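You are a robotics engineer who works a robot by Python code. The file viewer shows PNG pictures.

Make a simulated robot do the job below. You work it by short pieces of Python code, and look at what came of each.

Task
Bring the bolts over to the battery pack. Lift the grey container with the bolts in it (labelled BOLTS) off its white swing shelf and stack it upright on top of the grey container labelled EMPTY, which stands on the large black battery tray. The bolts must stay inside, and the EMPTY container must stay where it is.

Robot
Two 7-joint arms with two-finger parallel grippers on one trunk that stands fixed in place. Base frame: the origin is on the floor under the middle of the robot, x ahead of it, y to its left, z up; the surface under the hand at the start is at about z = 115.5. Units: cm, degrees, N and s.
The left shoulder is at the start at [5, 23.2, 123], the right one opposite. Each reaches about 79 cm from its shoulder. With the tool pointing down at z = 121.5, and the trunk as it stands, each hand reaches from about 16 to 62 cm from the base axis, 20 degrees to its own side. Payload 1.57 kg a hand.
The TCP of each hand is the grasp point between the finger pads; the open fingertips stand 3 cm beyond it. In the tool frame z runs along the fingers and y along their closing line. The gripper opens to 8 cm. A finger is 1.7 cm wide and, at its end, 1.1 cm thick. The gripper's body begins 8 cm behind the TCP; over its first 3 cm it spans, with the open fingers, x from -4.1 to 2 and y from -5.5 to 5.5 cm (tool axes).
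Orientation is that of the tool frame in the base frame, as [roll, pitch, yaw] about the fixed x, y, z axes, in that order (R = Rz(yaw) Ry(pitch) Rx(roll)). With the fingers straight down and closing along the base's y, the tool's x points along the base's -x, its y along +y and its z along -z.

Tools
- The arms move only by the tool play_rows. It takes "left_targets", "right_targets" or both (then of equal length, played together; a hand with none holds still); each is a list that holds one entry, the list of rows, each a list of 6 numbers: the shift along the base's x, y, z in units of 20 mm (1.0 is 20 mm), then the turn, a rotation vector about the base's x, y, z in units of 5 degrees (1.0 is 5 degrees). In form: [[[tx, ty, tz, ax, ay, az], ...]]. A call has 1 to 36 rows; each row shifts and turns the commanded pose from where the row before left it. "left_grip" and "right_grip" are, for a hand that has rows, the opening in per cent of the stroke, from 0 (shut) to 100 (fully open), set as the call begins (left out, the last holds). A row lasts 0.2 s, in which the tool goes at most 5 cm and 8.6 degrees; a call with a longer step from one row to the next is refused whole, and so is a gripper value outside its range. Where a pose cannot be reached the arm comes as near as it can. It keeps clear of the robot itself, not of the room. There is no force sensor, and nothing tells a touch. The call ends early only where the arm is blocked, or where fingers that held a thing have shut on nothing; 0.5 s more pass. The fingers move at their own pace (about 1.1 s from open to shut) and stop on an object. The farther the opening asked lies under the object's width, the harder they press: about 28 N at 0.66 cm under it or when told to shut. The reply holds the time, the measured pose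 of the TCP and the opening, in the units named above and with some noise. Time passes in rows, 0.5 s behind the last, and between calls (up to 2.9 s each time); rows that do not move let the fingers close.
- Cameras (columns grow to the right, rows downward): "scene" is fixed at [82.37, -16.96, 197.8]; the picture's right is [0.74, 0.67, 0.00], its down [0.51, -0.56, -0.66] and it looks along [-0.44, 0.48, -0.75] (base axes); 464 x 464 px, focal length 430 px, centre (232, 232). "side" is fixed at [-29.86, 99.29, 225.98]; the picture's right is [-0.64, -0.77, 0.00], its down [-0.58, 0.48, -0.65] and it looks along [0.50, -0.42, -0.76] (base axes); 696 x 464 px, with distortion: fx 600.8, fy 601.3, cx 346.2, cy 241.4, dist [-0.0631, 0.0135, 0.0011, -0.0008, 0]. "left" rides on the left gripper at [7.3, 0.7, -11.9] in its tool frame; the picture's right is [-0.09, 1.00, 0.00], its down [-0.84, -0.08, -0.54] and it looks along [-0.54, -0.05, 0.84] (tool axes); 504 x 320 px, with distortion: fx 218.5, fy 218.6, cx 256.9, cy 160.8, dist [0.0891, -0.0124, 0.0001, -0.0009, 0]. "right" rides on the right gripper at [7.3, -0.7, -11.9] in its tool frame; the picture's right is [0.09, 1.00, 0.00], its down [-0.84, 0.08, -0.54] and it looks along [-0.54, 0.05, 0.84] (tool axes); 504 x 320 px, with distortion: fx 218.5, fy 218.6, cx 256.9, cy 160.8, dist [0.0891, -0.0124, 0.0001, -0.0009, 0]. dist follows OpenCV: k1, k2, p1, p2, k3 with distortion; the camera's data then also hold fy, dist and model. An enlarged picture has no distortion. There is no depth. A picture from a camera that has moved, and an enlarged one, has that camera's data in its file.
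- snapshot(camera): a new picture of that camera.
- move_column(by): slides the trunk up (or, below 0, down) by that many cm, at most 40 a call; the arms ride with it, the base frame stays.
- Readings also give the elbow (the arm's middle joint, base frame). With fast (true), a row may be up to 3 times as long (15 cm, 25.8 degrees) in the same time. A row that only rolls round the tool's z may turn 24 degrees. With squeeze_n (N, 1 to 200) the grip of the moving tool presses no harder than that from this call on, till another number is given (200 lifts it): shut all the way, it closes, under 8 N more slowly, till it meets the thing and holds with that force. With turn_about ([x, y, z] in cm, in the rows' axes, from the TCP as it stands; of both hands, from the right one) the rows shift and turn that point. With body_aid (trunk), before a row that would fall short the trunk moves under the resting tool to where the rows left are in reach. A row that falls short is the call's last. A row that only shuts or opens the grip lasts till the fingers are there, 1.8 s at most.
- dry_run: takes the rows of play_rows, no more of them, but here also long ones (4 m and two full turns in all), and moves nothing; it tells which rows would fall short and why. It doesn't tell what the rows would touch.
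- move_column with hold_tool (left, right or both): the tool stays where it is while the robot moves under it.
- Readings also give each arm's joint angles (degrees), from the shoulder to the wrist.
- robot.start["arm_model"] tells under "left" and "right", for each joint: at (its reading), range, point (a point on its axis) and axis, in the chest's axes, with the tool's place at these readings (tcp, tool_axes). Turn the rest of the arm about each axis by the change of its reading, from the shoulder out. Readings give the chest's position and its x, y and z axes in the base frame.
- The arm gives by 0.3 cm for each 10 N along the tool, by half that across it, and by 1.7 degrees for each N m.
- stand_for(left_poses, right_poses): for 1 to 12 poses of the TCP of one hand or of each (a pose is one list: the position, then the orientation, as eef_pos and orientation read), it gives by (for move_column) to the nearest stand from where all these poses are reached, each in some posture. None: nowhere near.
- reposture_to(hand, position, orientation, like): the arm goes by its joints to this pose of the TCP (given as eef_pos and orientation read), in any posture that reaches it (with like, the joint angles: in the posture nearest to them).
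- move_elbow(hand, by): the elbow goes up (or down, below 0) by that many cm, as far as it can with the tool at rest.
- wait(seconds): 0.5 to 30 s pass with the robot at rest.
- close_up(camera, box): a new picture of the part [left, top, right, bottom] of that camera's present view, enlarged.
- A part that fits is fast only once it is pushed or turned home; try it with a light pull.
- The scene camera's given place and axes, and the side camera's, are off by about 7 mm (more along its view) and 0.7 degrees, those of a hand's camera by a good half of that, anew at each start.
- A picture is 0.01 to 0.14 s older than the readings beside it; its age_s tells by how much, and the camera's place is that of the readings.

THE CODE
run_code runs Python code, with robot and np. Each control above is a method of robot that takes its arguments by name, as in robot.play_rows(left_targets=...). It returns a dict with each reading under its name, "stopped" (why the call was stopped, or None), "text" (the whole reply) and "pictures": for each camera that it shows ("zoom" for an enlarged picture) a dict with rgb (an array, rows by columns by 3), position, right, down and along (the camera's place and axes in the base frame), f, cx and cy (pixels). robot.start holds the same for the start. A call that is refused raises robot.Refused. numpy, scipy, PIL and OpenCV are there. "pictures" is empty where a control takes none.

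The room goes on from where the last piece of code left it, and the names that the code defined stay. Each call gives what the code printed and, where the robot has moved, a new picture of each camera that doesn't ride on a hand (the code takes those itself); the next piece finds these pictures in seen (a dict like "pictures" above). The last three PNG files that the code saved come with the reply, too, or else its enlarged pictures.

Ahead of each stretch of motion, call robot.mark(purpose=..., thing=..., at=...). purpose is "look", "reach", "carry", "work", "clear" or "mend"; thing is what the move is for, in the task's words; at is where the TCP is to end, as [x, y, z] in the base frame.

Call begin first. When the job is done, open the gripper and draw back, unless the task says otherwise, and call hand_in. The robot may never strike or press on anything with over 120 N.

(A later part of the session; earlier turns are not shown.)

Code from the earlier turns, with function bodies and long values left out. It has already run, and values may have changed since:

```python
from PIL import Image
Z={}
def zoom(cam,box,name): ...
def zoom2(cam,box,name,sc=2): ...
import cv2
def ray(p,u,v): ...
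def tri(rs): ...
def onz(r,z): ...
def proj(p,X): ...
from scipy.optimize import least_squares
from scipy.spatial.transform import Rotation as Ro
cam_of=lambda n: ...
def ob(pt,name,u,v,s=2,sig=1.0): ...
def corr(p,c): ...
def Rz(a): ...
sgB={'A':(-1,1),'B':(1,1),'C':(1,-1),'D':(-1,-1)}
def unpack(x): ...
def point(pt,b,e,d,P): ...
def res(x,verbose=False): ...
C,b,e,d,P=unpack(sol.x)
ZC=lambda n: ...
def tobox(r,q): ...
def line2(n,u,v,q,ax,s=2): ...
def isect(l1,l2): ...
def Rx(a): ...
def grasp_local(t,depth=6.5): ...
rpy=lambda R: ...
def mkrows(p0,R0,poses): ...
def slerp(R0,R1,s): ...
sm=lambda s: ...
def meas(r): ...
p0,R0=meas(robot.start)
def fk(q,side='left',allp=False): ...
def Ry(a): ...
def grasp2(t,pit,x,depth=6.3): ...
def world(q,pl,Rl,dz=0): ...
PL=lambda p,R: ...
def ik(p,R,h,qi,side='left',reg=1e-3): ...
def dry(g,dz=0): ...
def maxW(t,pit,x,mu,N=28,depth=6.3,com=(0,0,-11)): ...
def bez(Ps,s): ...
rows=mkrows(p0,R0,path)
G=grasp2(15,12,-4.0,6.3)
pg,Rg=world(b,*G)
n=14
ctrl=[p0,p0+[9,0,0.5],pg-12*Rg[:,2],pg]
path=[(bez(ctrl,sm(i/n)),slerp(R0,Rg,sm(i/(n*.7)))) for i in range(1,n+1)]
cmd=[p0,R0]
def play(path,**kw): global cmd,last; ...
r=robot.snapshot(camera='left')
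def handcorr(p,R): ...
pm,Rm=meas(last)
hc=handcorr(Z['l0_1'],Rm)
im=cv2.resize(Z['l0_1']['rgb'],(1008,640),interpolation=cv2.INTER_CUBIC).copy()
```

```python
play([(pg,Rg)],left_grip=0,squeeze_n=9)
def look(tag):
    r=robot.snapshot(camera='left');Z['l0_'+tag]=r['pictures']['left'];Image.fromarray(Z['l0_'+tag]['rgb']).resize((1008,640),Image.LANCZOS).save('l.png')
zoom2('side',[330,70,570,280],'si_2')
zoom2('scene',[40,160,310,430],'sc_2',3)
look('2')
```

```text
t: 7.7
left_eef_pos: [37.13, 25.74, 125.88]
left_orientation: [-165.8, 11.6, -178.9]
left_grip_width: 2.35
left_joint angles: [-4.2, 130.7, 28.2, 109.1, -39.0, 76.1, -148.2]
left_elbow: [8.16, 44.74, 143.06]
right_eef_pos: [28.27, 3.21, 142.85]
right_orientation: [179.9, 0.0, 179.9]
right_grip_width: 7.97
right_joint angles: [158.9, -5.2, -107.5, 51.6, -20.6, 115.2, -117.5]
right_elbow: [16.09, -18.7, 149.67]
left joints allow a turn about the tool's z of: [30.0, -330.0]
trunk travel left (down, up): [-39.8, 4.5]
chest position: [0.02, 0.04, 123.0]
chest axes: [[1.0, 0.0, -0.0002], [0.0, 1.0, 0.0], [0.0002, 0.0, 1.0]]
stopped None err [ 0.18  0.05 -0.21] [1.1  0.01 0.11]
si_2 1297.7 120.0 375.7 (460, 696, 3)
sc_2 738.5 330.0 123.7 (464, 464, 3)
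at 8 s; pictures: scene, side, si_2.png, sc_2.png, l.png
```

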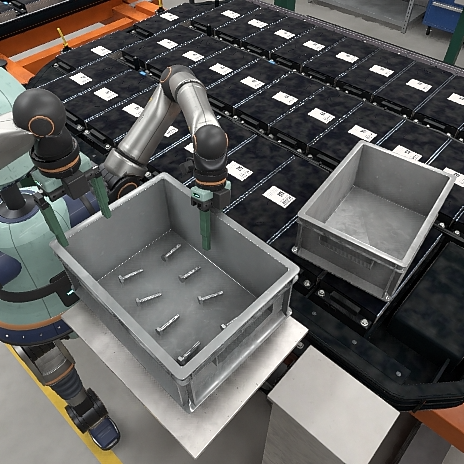

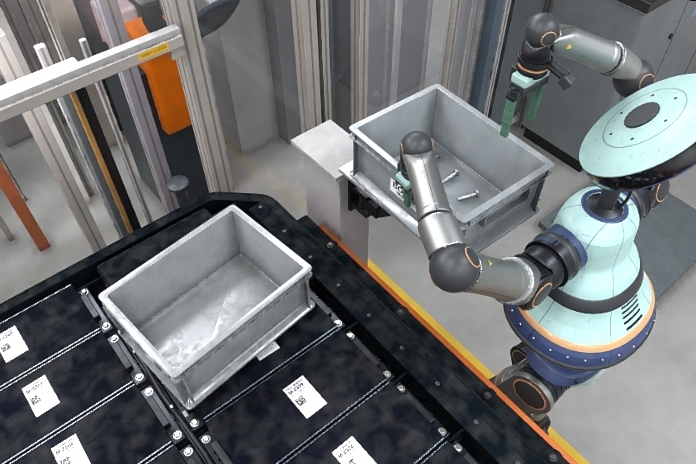

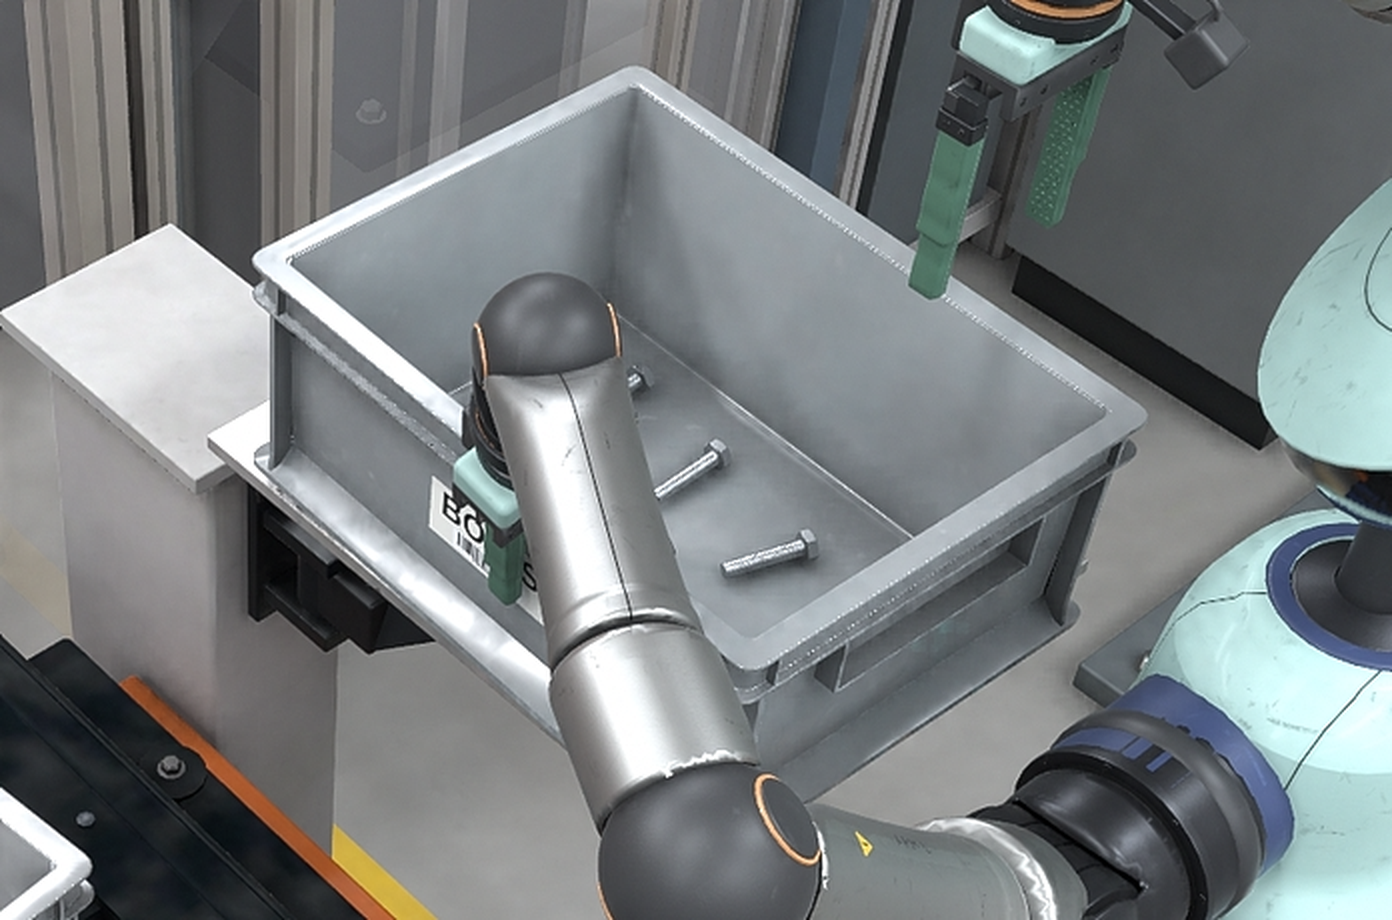

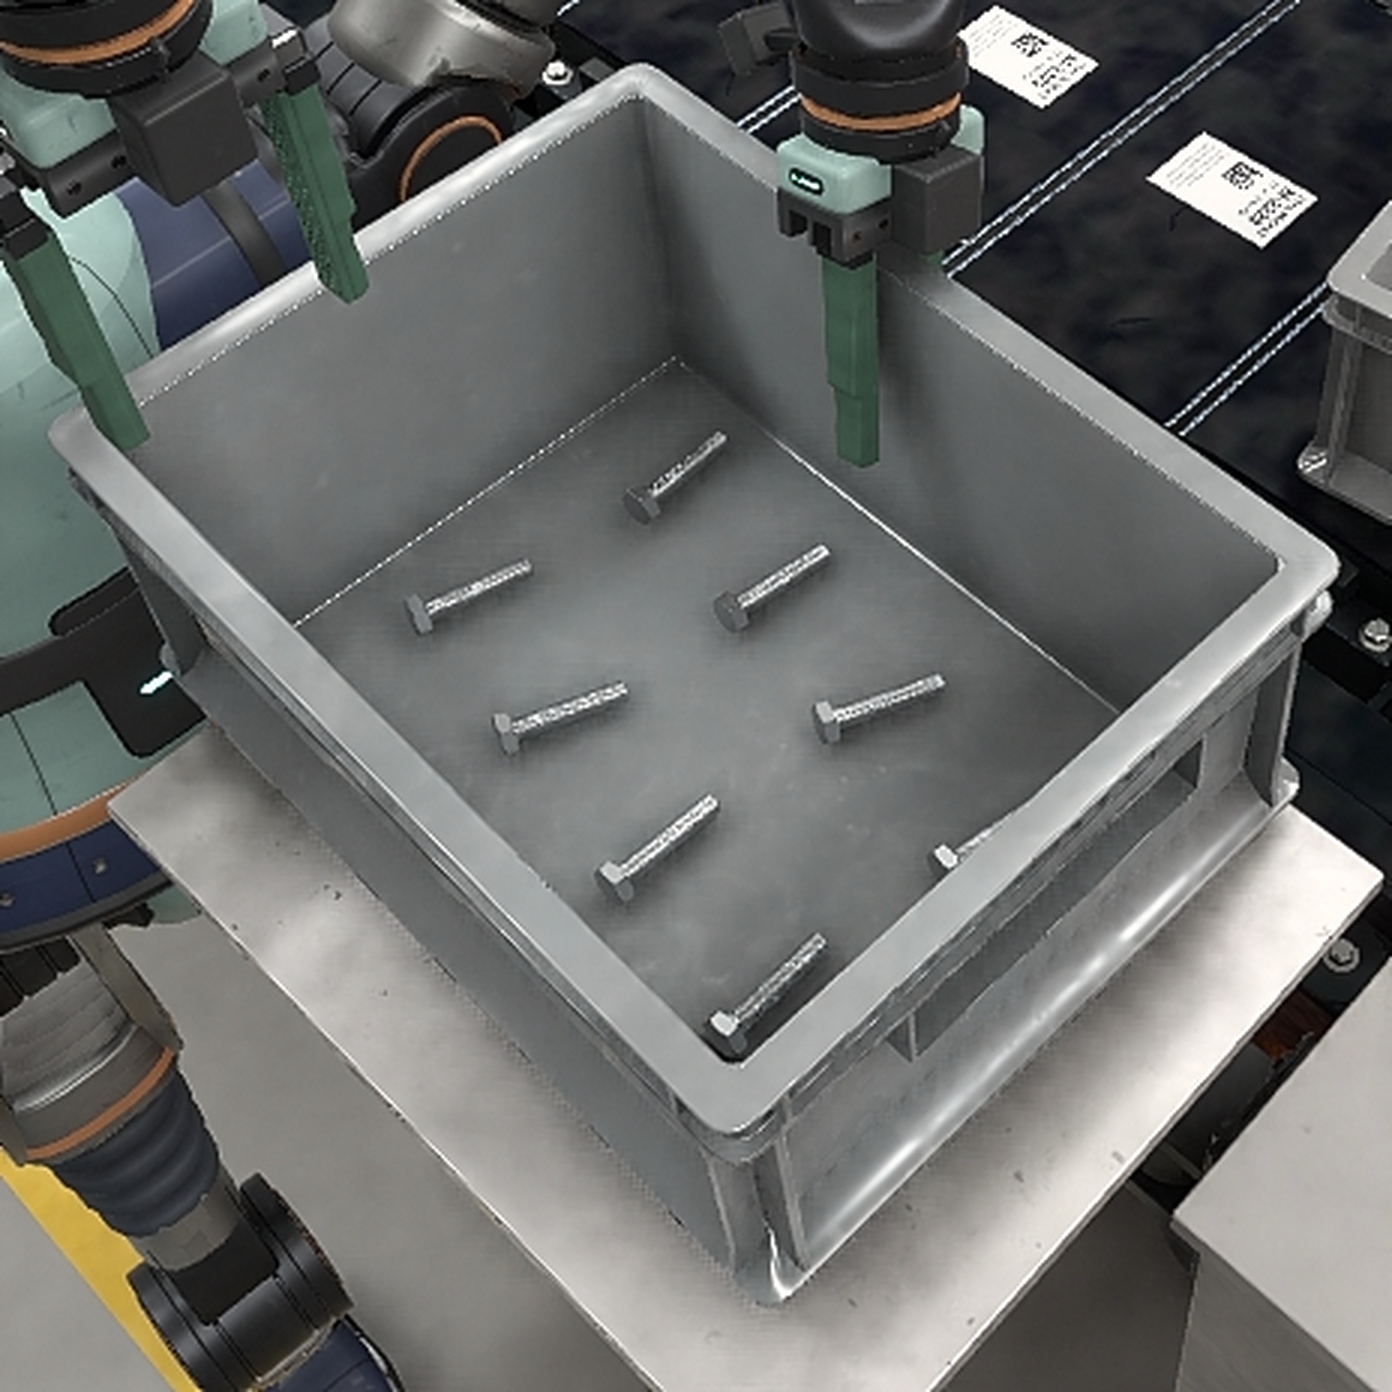

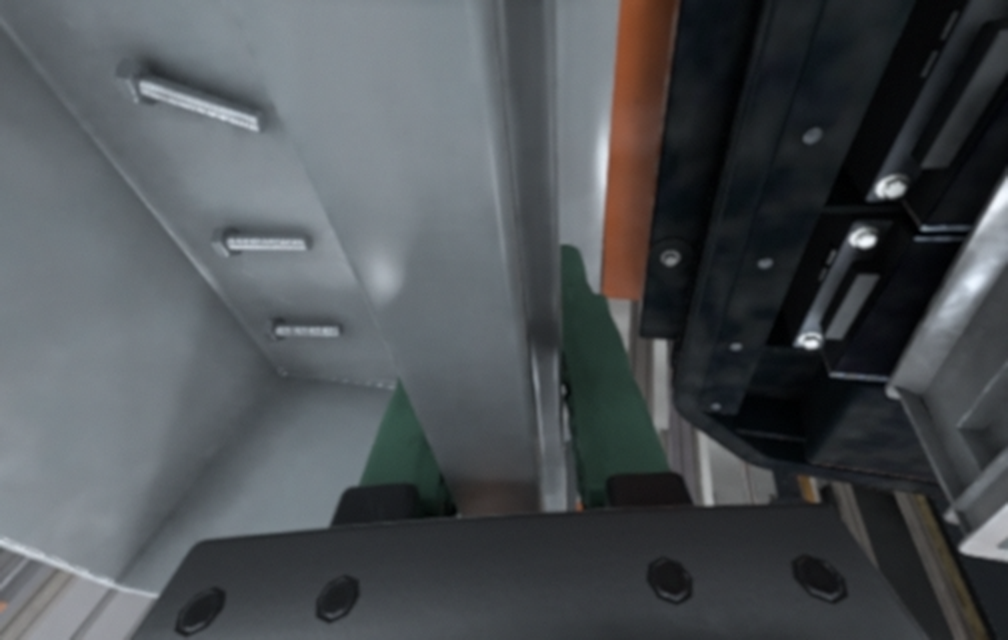

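```python
play([(pg,Rg)],left_grip=0,squeeze_n=200)
robot.mark(purpose='carry',thing='grey container labelled BOLTS',at=[float(v) for v in pg+[0,0,4.5]])
last=robot.move_column(by=4.5);print(last['text'])
cmd[0]=cmd[0]+[0,0,last['chest position'][2]-123.0]
p,R=meas(last);print(p-cmd[0],np.degrees(Ro.from_matrix(R@cmd[1].T).as_rotvec()))
zoom2('side',[330,60,570,280],'si_3')
zoom2('scene',[30,140,320,430],'sc_3',3)
look('3')
```

```text
t: 8.1
left_eef_pos: [37.13, 25.74, 125.89]
left_orientation: [-166.4, 11.7, -179.1]
left_grip_width: 2.22
left_joint angles: [-4.3, 131.2, 28.2, 109.1, -39.2, 76.2, -148.1]
left_elbow: [8.4, 44.71, 143.14]
right_eef_pos: [28.25, 3.21, 142.86]
right_orientation: [179.9, 0.0, 179.9]
right_grip_width: 7.97
right_joint angles: [158.9, -5.2, -107.5, 51.6, -20.6, 115.2, -117.5]
right_elbow: [16.09, -18.7, 149.67]
left joints allow a turn about the tool's z of: [30.0, -330.0]
trunk travel left (down, up): [-39.8, 4.5]
chest position: [0.01, 0.05, 123.0]
chest axes: [[1.0, 0.0, 0.0], [0.0, 1.0, -0.0001], [0.0, 0.0001, 1.0]]
stopped None err [ 0.18  0.05 -0.2 ] [ 1.69 -0.08  0.03]
t: 9.4
left_eef_pos: [37.14, 25.75, 130.51]
left_orientation: [-164.4, 11.7, -178.5]
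left_grip_width: 2.93
left_joint angles: [-4.1, 130.2, 27.7, 109.1, -38.3, 75.6, -148.6]
left_elbow: [8.18, 44.9, 146.89]
right_eef_pos: [28.32, 3.15, 147.14]
right_orientation: [179.9, 0.0, 179.9]
right_grip_width: 7.97
right_joint angles: [158.9, -5.2, -107.6, 51.7, -20.5, 115.1, -117.5]
right_elbow: [16.08, -18.58, 154.35]
trunk travel left (down, up): [-44.3, 0.0]
chest position: [0.04, 0.04, 127.42]
chest axes: [[1.0, 0.0, 0.0001], [0.0, 1.0, -0.0001], [-0.0001, 0.0001, 1.0]]
[ 0.19  0.06 -0.  ] [-0.27 -0.12  0.22]
si_3 1237.8 130.3 379.6 (460, 696, 3)
sc_3 687.6 323.2 147.2 (464, 464, 3)
at 10 s; pictures: scene, side, si_3.png, sc_3.png, l.png
```

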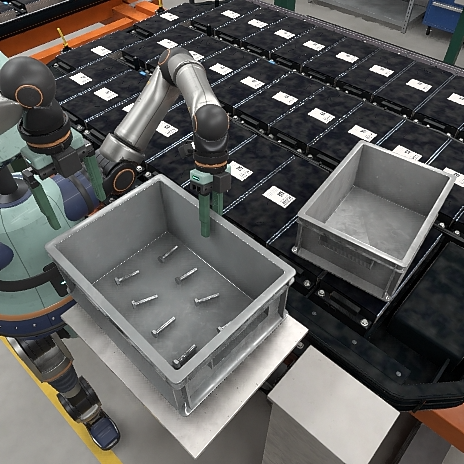

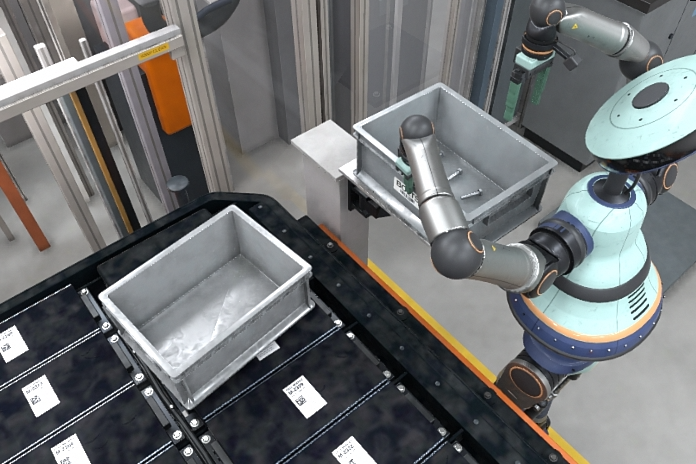

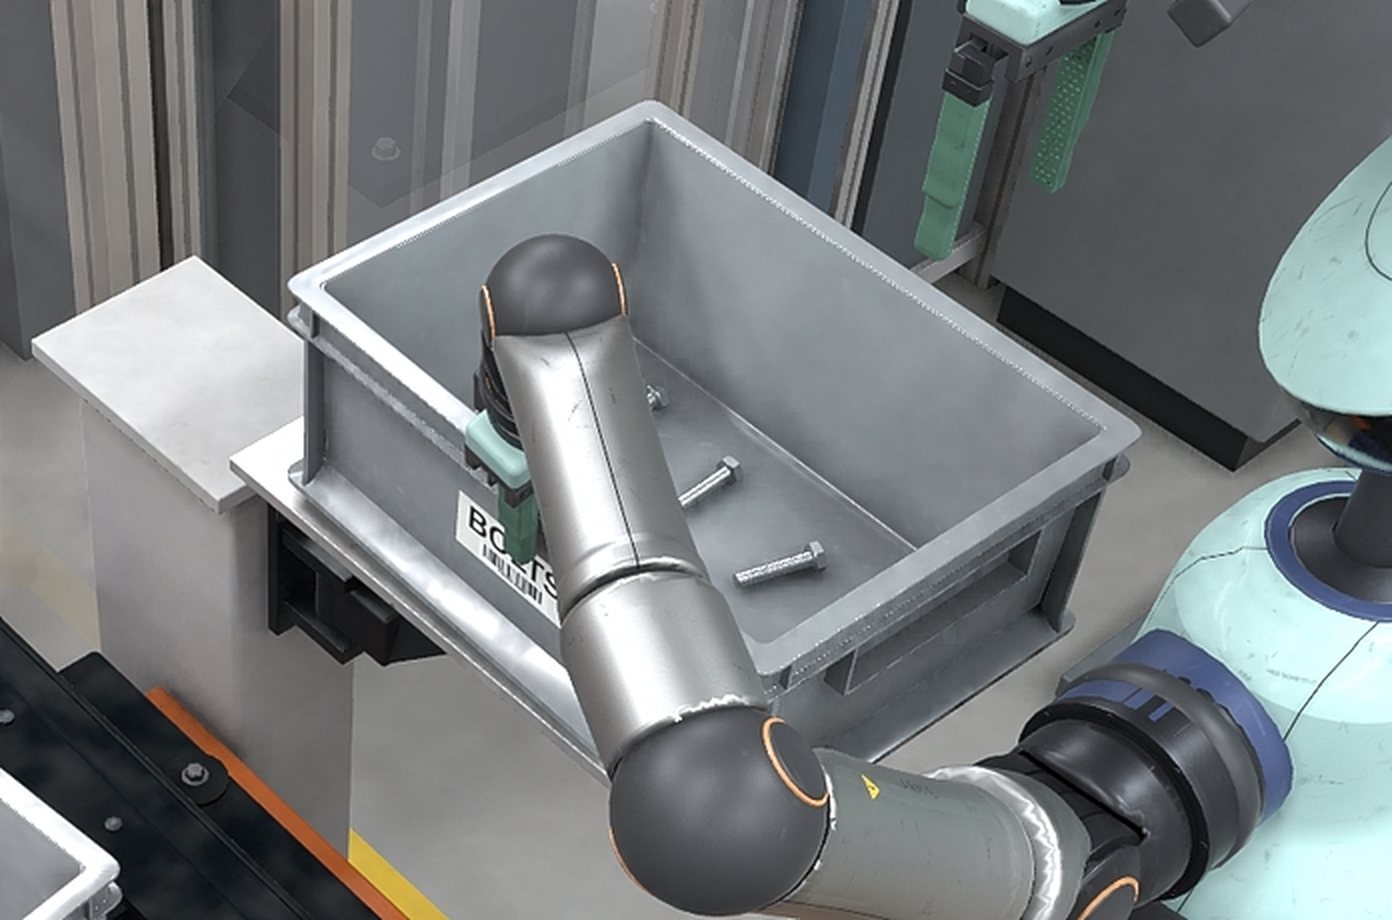

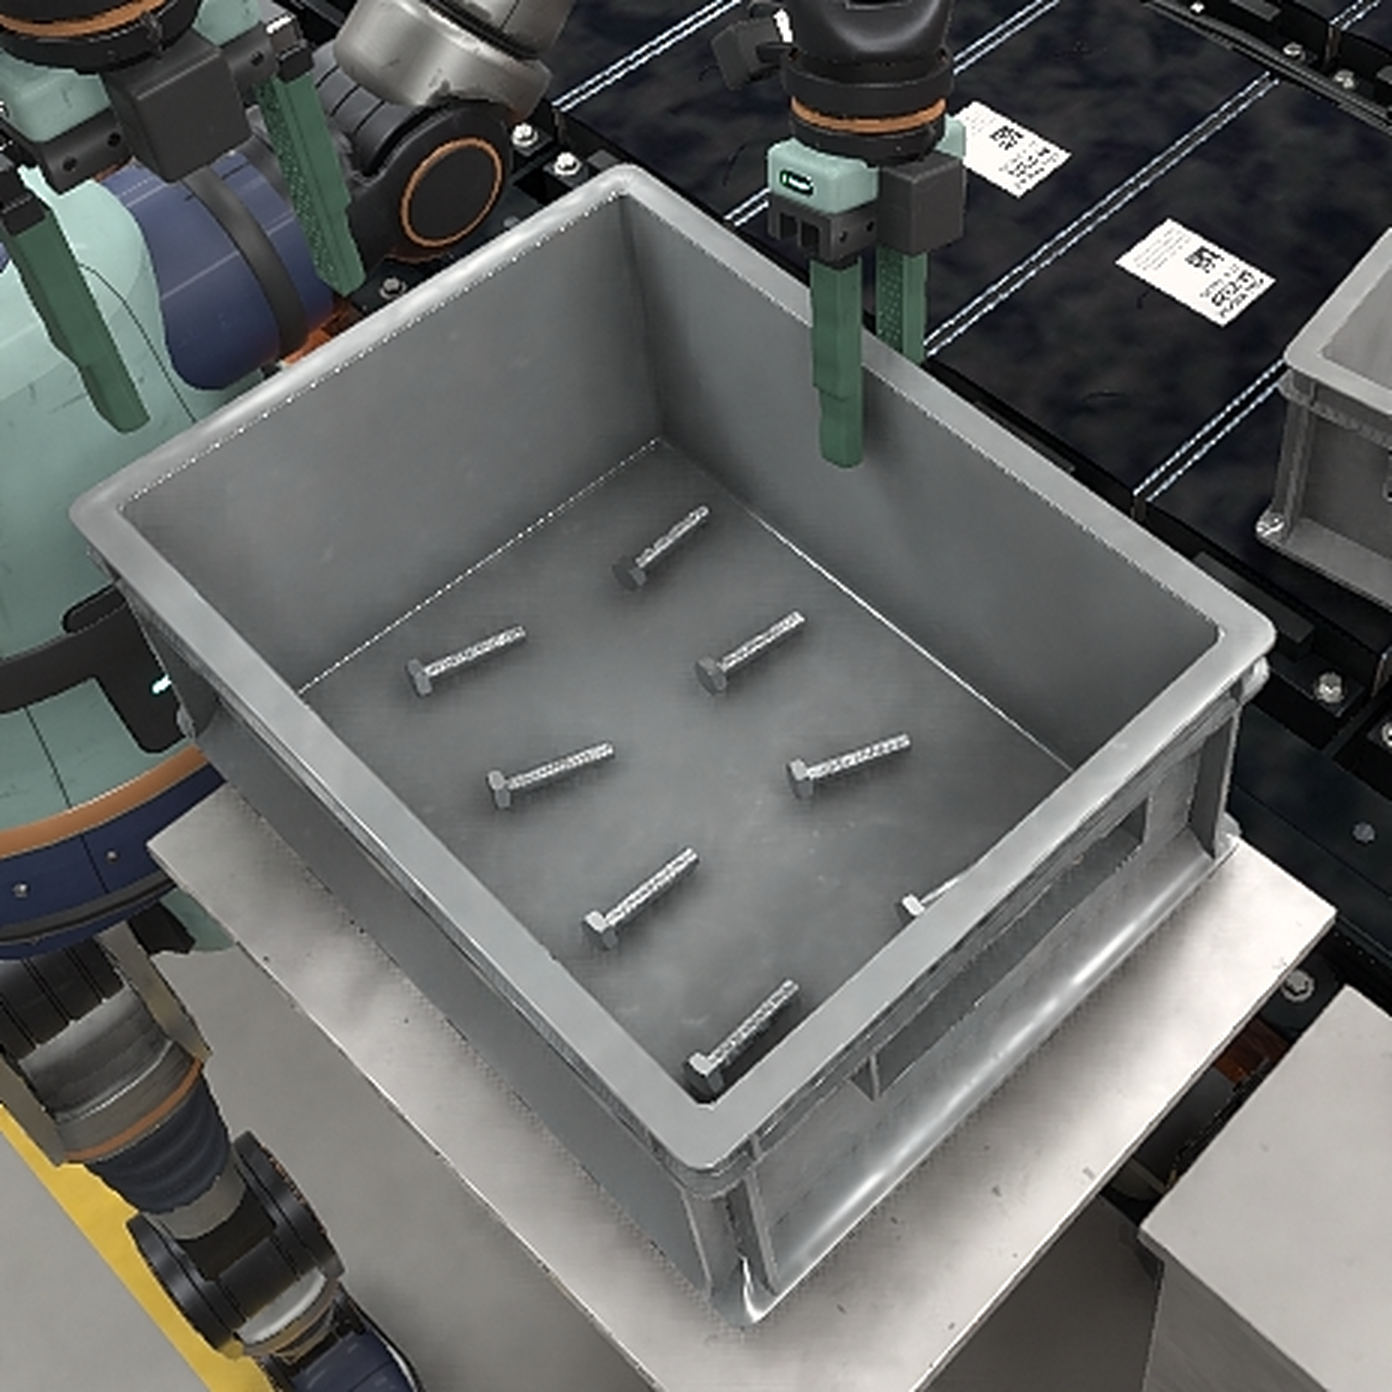

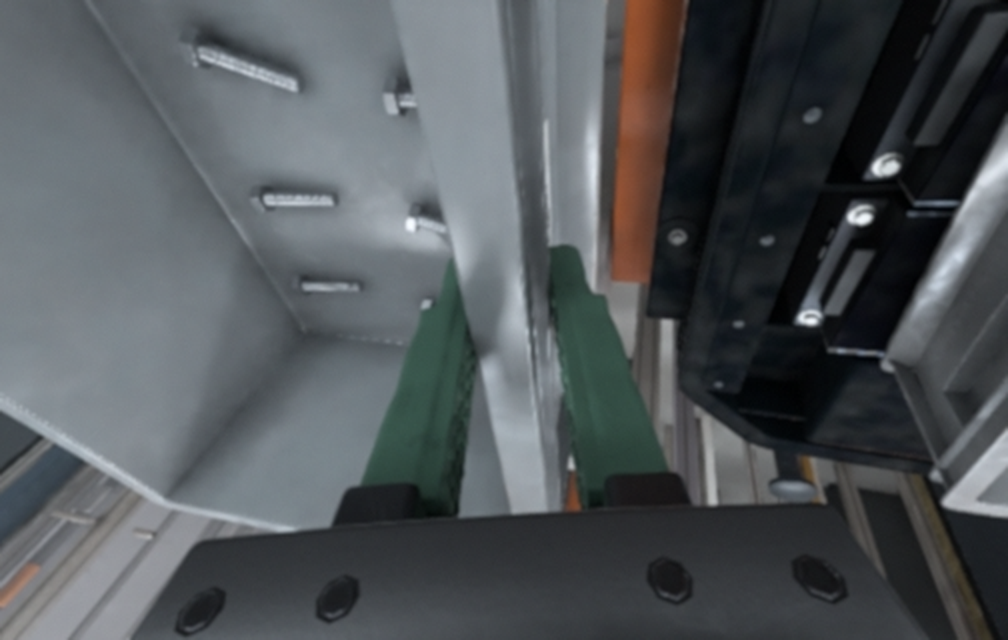

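```python
def fitbox(ob,x0):
    def f(x):
        R=Ro.from_euler('xyz',x[3:],degrees=True).as_matrix();r=[]
        for pt,n,u,v,s in ob:
            sg=sgB[pt[0]]
            l=np.array([sg[0]*d[0],sg[1]*d[1],0]) if len(pt)==1 else np.array([sg[0]*(d[0]-d[2]),sg[1]*(d[1]-d[2]),-d[3]])
            r+=list(proj(ZC(n),x[:3]+R@l)[0]-[u/s,v/s])
        return r
    s=least_squares(f,x0,loss='soft_l1');print('res',np.round(s.fun,1));return s.x
x3=fitbox([('A','sc_3',622,193,3),('B','sc_3',1224,632,3),('C','sc_3',703,1109,3),('D','sc_3',115,510,3),('Af','sc_3',659,438,3),('B','si_3',321,284,2),('C','si_3',648,118,2),('D','si_3',1108,428,2)],np.r_[b[:3],0,0,b[3]])
print(x3,b)
zoom2('left',[170,110,350,270],'l0_3z')
zoom2('scene',[170,170,250,250],'sc_3z')
zoom2('side',[375,160,435,220],'si_3z')
print(robot.snapshot(camera='left')['text'])
```

```text
res [-0.4 -0.8  1.2 -0.3  0.3  1.2 -0.8 -0.2  0.4  0.5 -1.1  0.7  1.8 -0.6
  0.3  0.7]
[ 38.97  11.69 132.34  -0.1   -0.11  -1.83] [ 39.21  12.71 132.33  -1.93]
l0_3z 442.6 245.7 102.3 (319, 504, 3)
sc_3z 2492.5 359.6 359.6 (464, 464, 3)
si_3z 4584.9 -101.9 622.8 (460, 696, 3)
taken
at 10 s; pictures: l0_3z.png, sc_3z.png, si_3z.png
```

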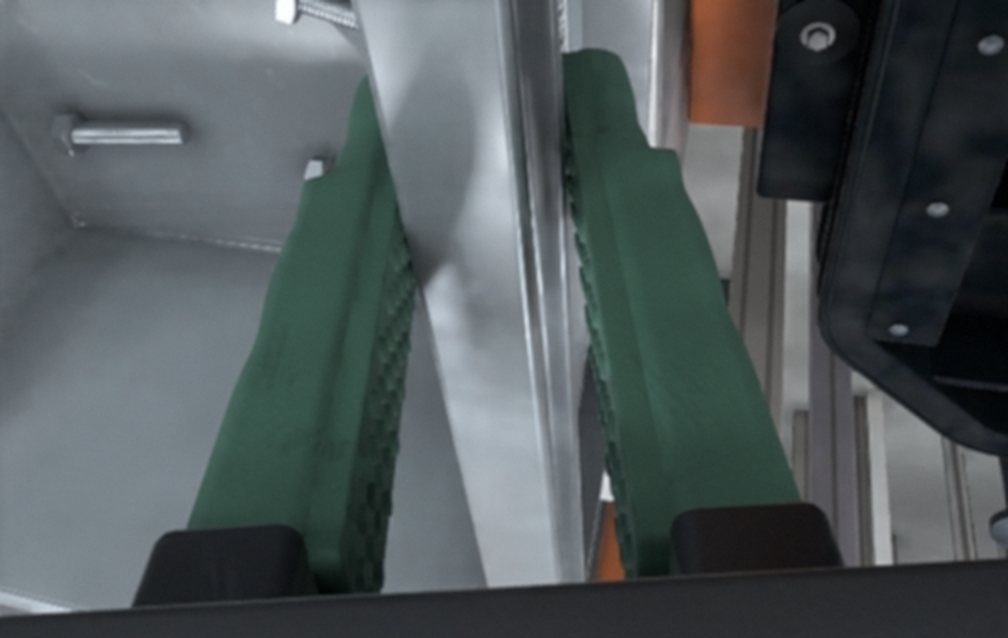

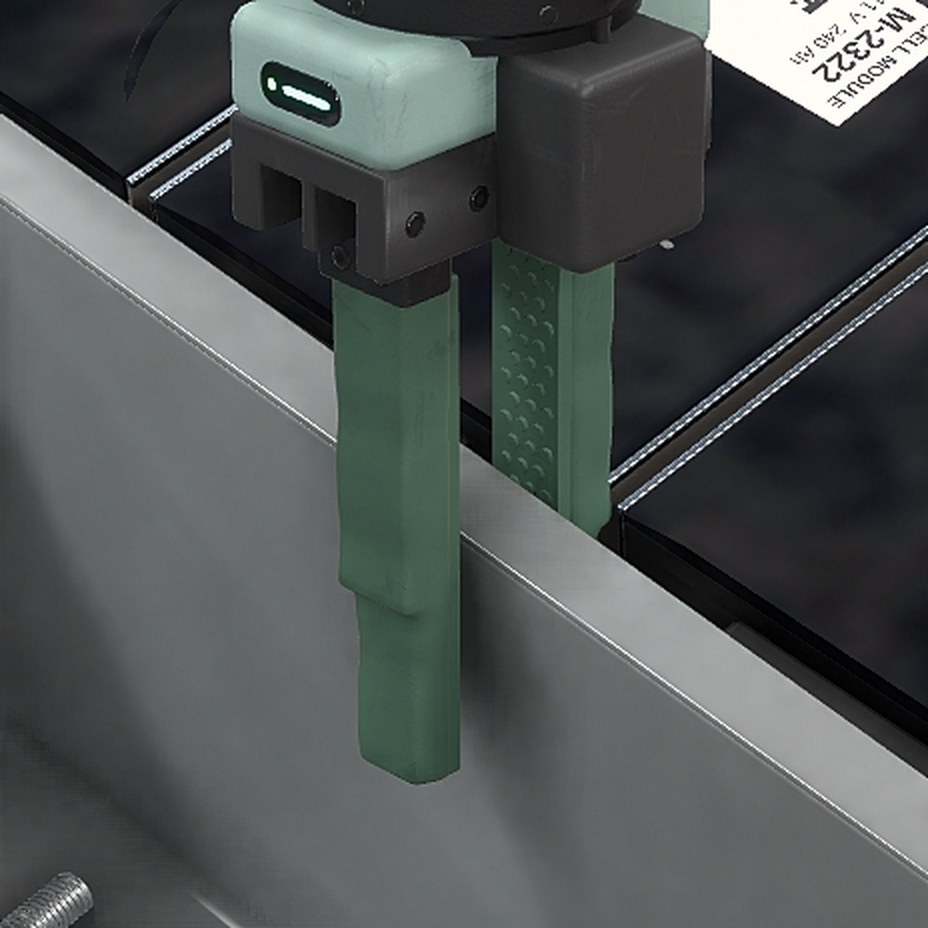

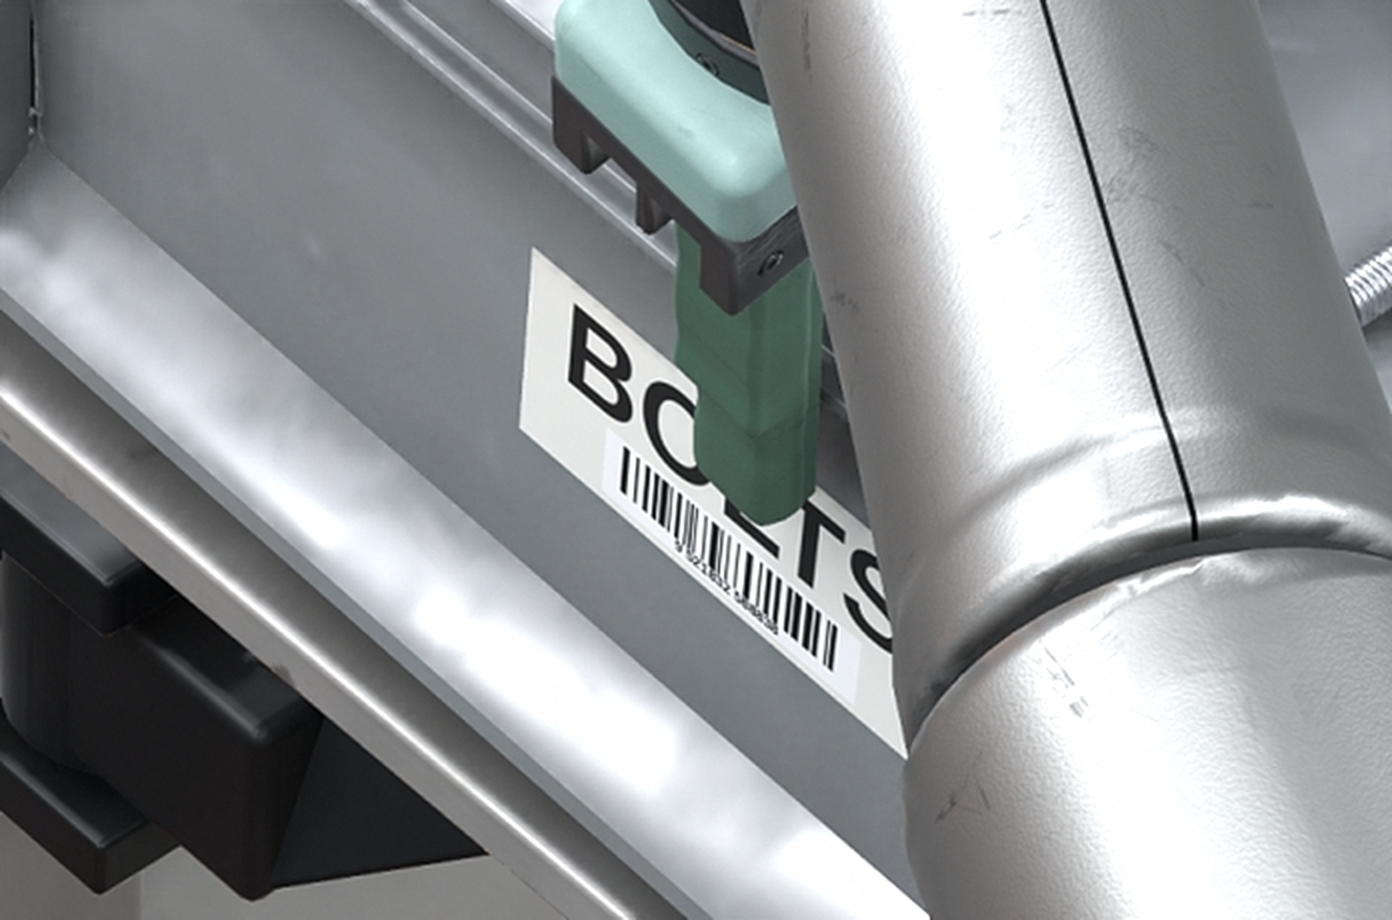

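```python
last=robot.wait(seconds=0.5);print(last['text'])
p,R=meas(last);print(p-cmd[0],np.degrees(Ro.from_matrix(R@cmd[1].T).as_rotvec()))
look('4')
```

```text
t: 10.1
left_eef_pos: [37.13, 25.71, 130.26]
left_orientation: [-164.7, 11.6, -178.8]
left_grip_width: 2.28
left_joint angles: [-4.1, 130.4, 27.7, 109.1, -38.5, 75.7, -148.5]
left_elbow: [8.21, 45.31, 147.08]
right_eef_pos: [28.34, 3.18, 147.15]
right_orientation: [179.9, 0.0, 179.9]
right_grip_width: 7.97
right_joint angles: [158.9, -5.2, -107.6, 51.6, -20.5, 115.2, -117.6]
right_elbow: [16.14, -18.53, 154.37]
trunk travel left (down, up): [-44.3, 0.0]
chest position: [0.06, 0.06, 127.42]
chest axes: [[1.0, 0.0, -0.0001], [0.0, 1.0, -0.0003], [0.0001, 0.0003, 1.0]]
[ 0.18  0.02 -0.25] [ 0.02 -0.01 -0.01]
at 10 s; pictures: scene, side, l.png
```

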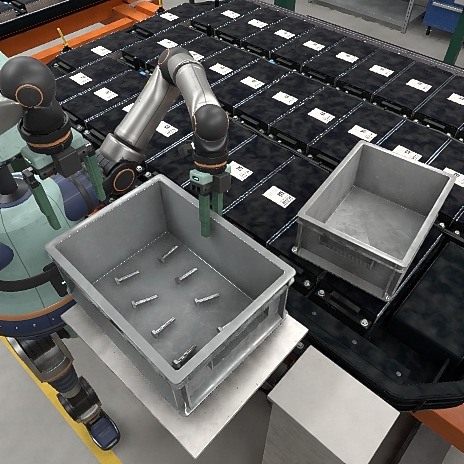

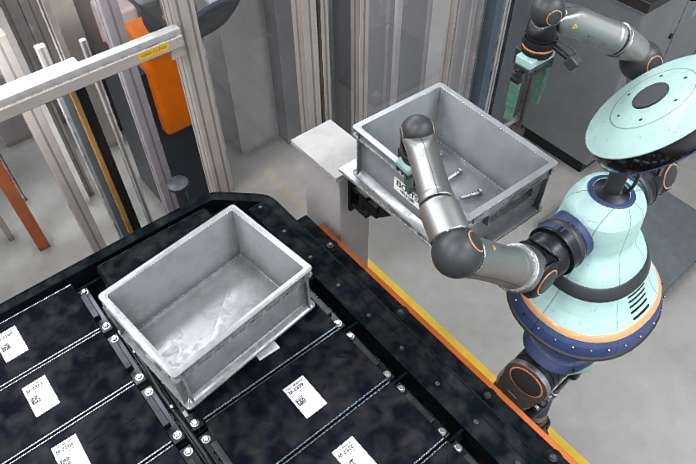

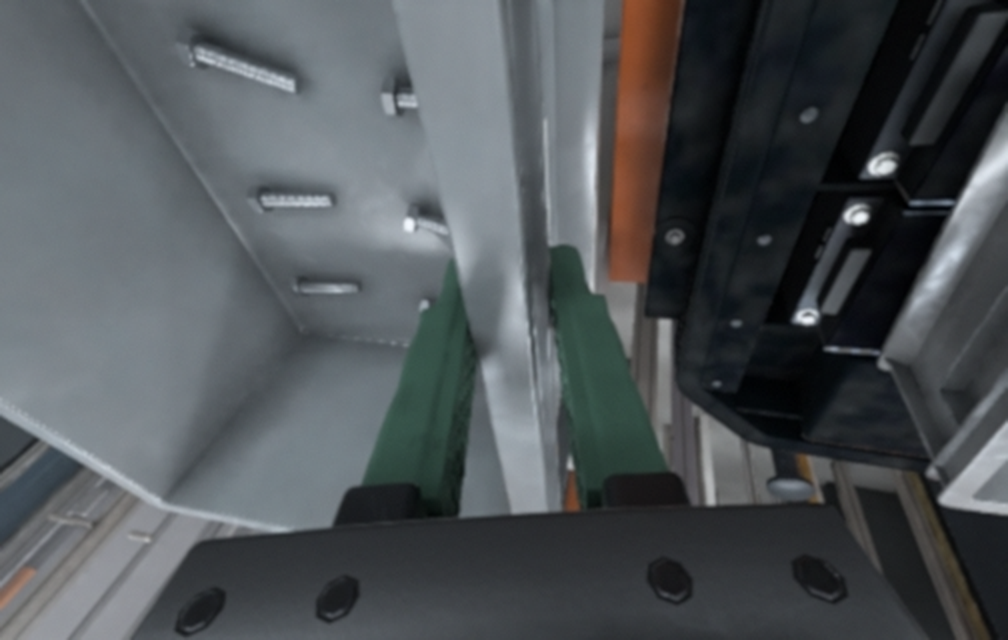

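```python
def topview(n,x,zl=-15.5,s=20):
    R=Ro.from_euler('xyz',x[3:],degrees=True).as_matrix()
    xs,ys=np.meshgrid(np.arange(-20,20,1/s),np.arange(15,-15,-1/s))
    X=np.stack([xs.ravel(),ys.ravel(),np.full(xs.size,zl)],1)@R.T+x[:3]
    uv=(proj(ZC(n),X)-.5).astype(np.float32)
    return cv2.remap(Z[n]['rgb'],uv[:,0].reshape(xs.shape),uv[:,1].reshape(xs.shape),cv2.INTER_CUBIC)
a1=topview('sc_2',np.r_[b[:3],0,0,b[3]]);a2=topview('sc_3',x3)
g1=a1.mean(2);g2=a2.mean(2)
Image.fromarray(np.stack([g1,g2,g2],2).astype(np.uint8)).save('cmp.png')
zoom2('right',[170,0,504,300],'r0_4')
zoom2('left',[215,125,295,195],'l0_4z')
```

```text
r0_4 243.0 231.5 170.2 (319, 504, 3)
l0_4z 998.8 260.4 162.9 (319, 504, 3)
at 10 s; pictures: cmp.png, r0_4.png, l0_4z.png
```

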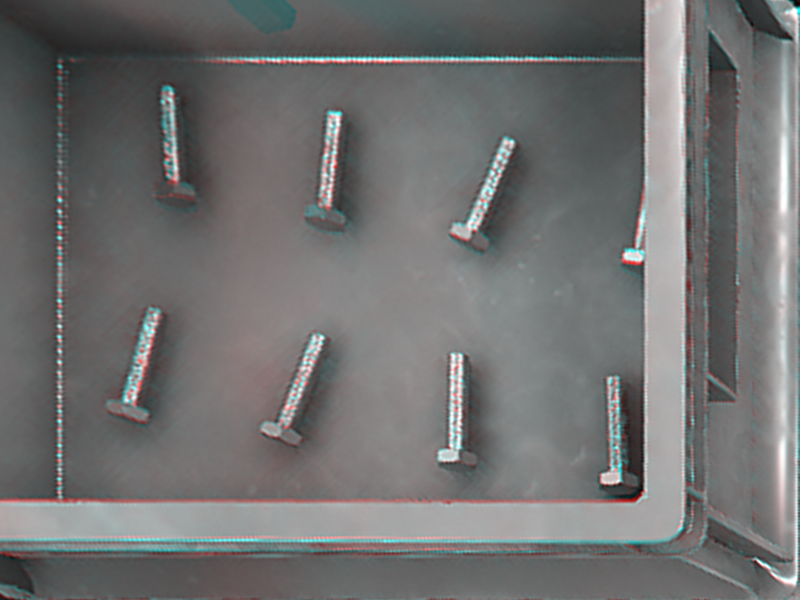

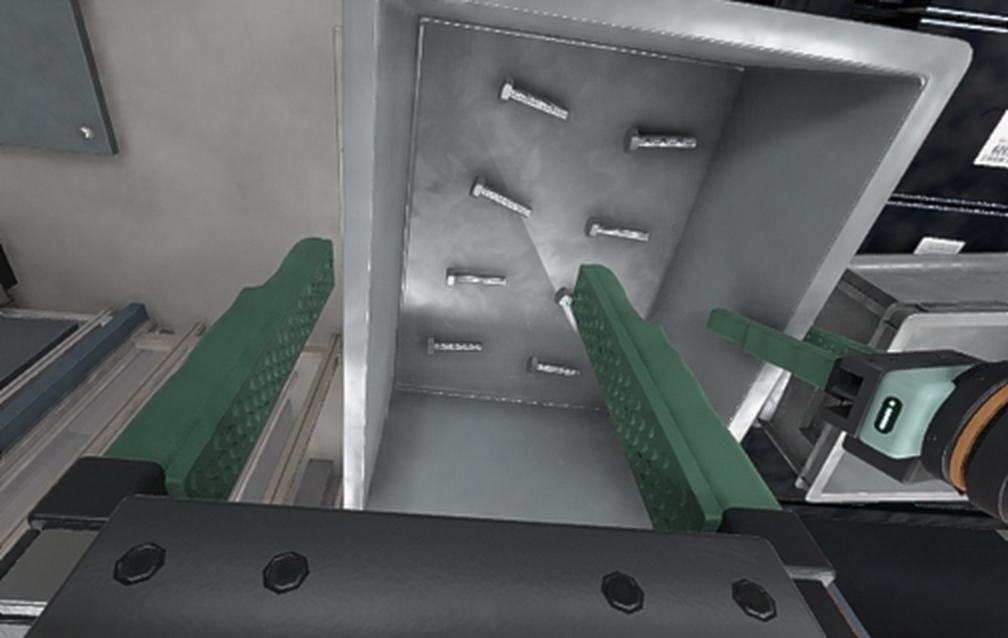

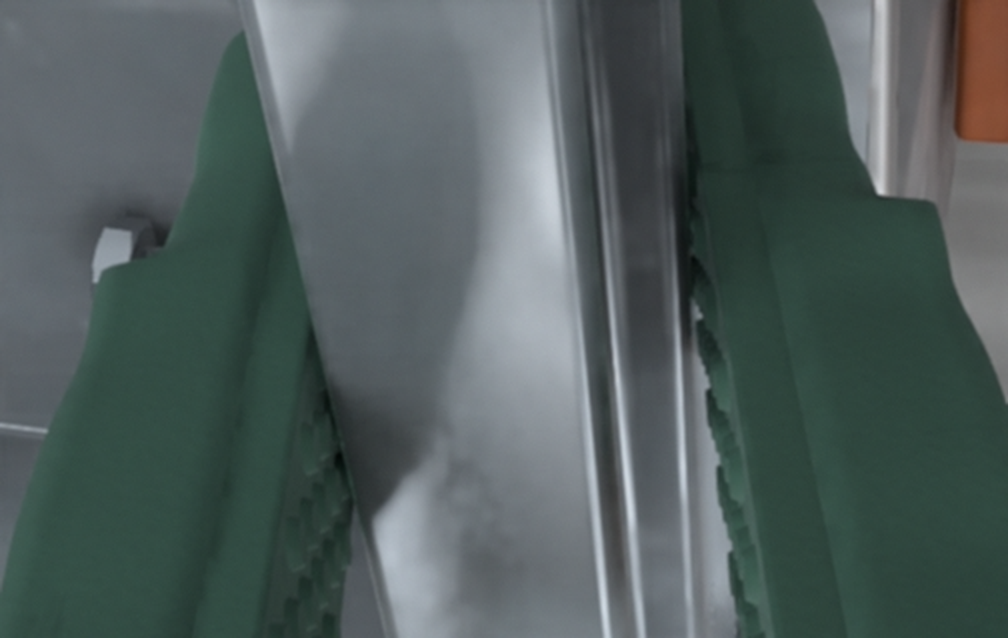

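```python
b2=np.array([38.97,11.69,132.33,-1.87])
pg2=world(b2,*grasp2(14,12,-4.0,6.3))[0];Rg2=world(b2,*grasp2(17,12,-4.0,6.3))[1]
robot.mark(purpose='mend',thing='grey container labelled BOLTS',at=[float(v) for v in pg2])
pa,Ra=cmd
n=5
play([(pa+(pg2-pa)*sm((i-.5)/(n-.5)),slerp(Ra,Rg2,sm((i-.5)/(n-.5)))) for i in range(1,n+1)],left_grip=52,squeeze_n=200)
play([(pg2,Rg2)],left_grip=0,squeeze_n=200)
zoom2('side',[330,60,570,280],'si_5')
zoom2('scene',[30,140,320,430],'sc_5',3)
look('5')
```

```text
t: 11.6
left_eef_pos: [36.74, 24.6, 125.88]
left_orientation: [-162.8, 11.5, -178.6]
left_grip_width: 4.17
left_joint angles: [-5.6, 126.9, 25.1, 116.4, -42.3, 68.2, -146.2]
left_elbow: [8.9, 46.18, 145.28]
right_eef_pos: [28.34, 3.14, 147.15]
right_orientation: [179.9, 0.0, 179.9]
right_grip_width: 7.97
right_joint angles: [158.9, -5.2, -107.6, 51.6, -20.5, 115.2, -117.6]
right_elbow: [16.1, -18.41, 154.25]
left joints allow a turn about the tool's z of: [30.0, -330.0]
trunk travel left (down, up): [-44.3, 0.0]
chest position: [0.05, 0.03, 127.42]
chest axes: [[1.0, 0.0, 0.0], [0.0, 1.0, 0.0], [0.0, 0.0, 1.0]]
stopped None err [ 0.04 -0.15 -0.2 ] [ 0.15 -0.03 -0.25]
t: 12.6
left_eef_pos: [36.9, 24.65, 125.98]
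left_orientation: [-166.2, 11.7, -179.0]
left_grip_width: 2.23
left_joint angles: [-5.7, 129.5, 25.5, 116.6, -43.1, 68.6, -145.1]
left_elbow: [8.72, 45.54, 146.6]
right_eef_pos: [28.33, 3.12, 147.15]
right_orientation: [179.9, 0.0, 179.9]
right_grip_width: 7.97
right_joint angles: [158.9, -5.2, -107.6, 51.6, -20.5, 115.2, -117.6]
right_elbow: [16.1, -18.41, 154.25]
left joints allow a turn about the tool's z of: [30.0, -330.0]
trunk travel left (down, up): [-44.3, 0.0]
chest position: [0.05, 0.01, 127.42]
chest axes: [[1.0, 0.0, 0.0], [0.0, 1.0, 0.0002], [0.0, -0.0002, 1.0]]
stopped None err [ 0.2 -0.1 -0.1] [ 3.49 -0.15  0.03]
si_5 1237.8 130.3 379.6 (460, 696, 3)
sc_5 687.6 323.2 147.2 (464, 464, 3)
at 13 s; pictures: scene, side, si_5.png, sc_5.png, l.png
```

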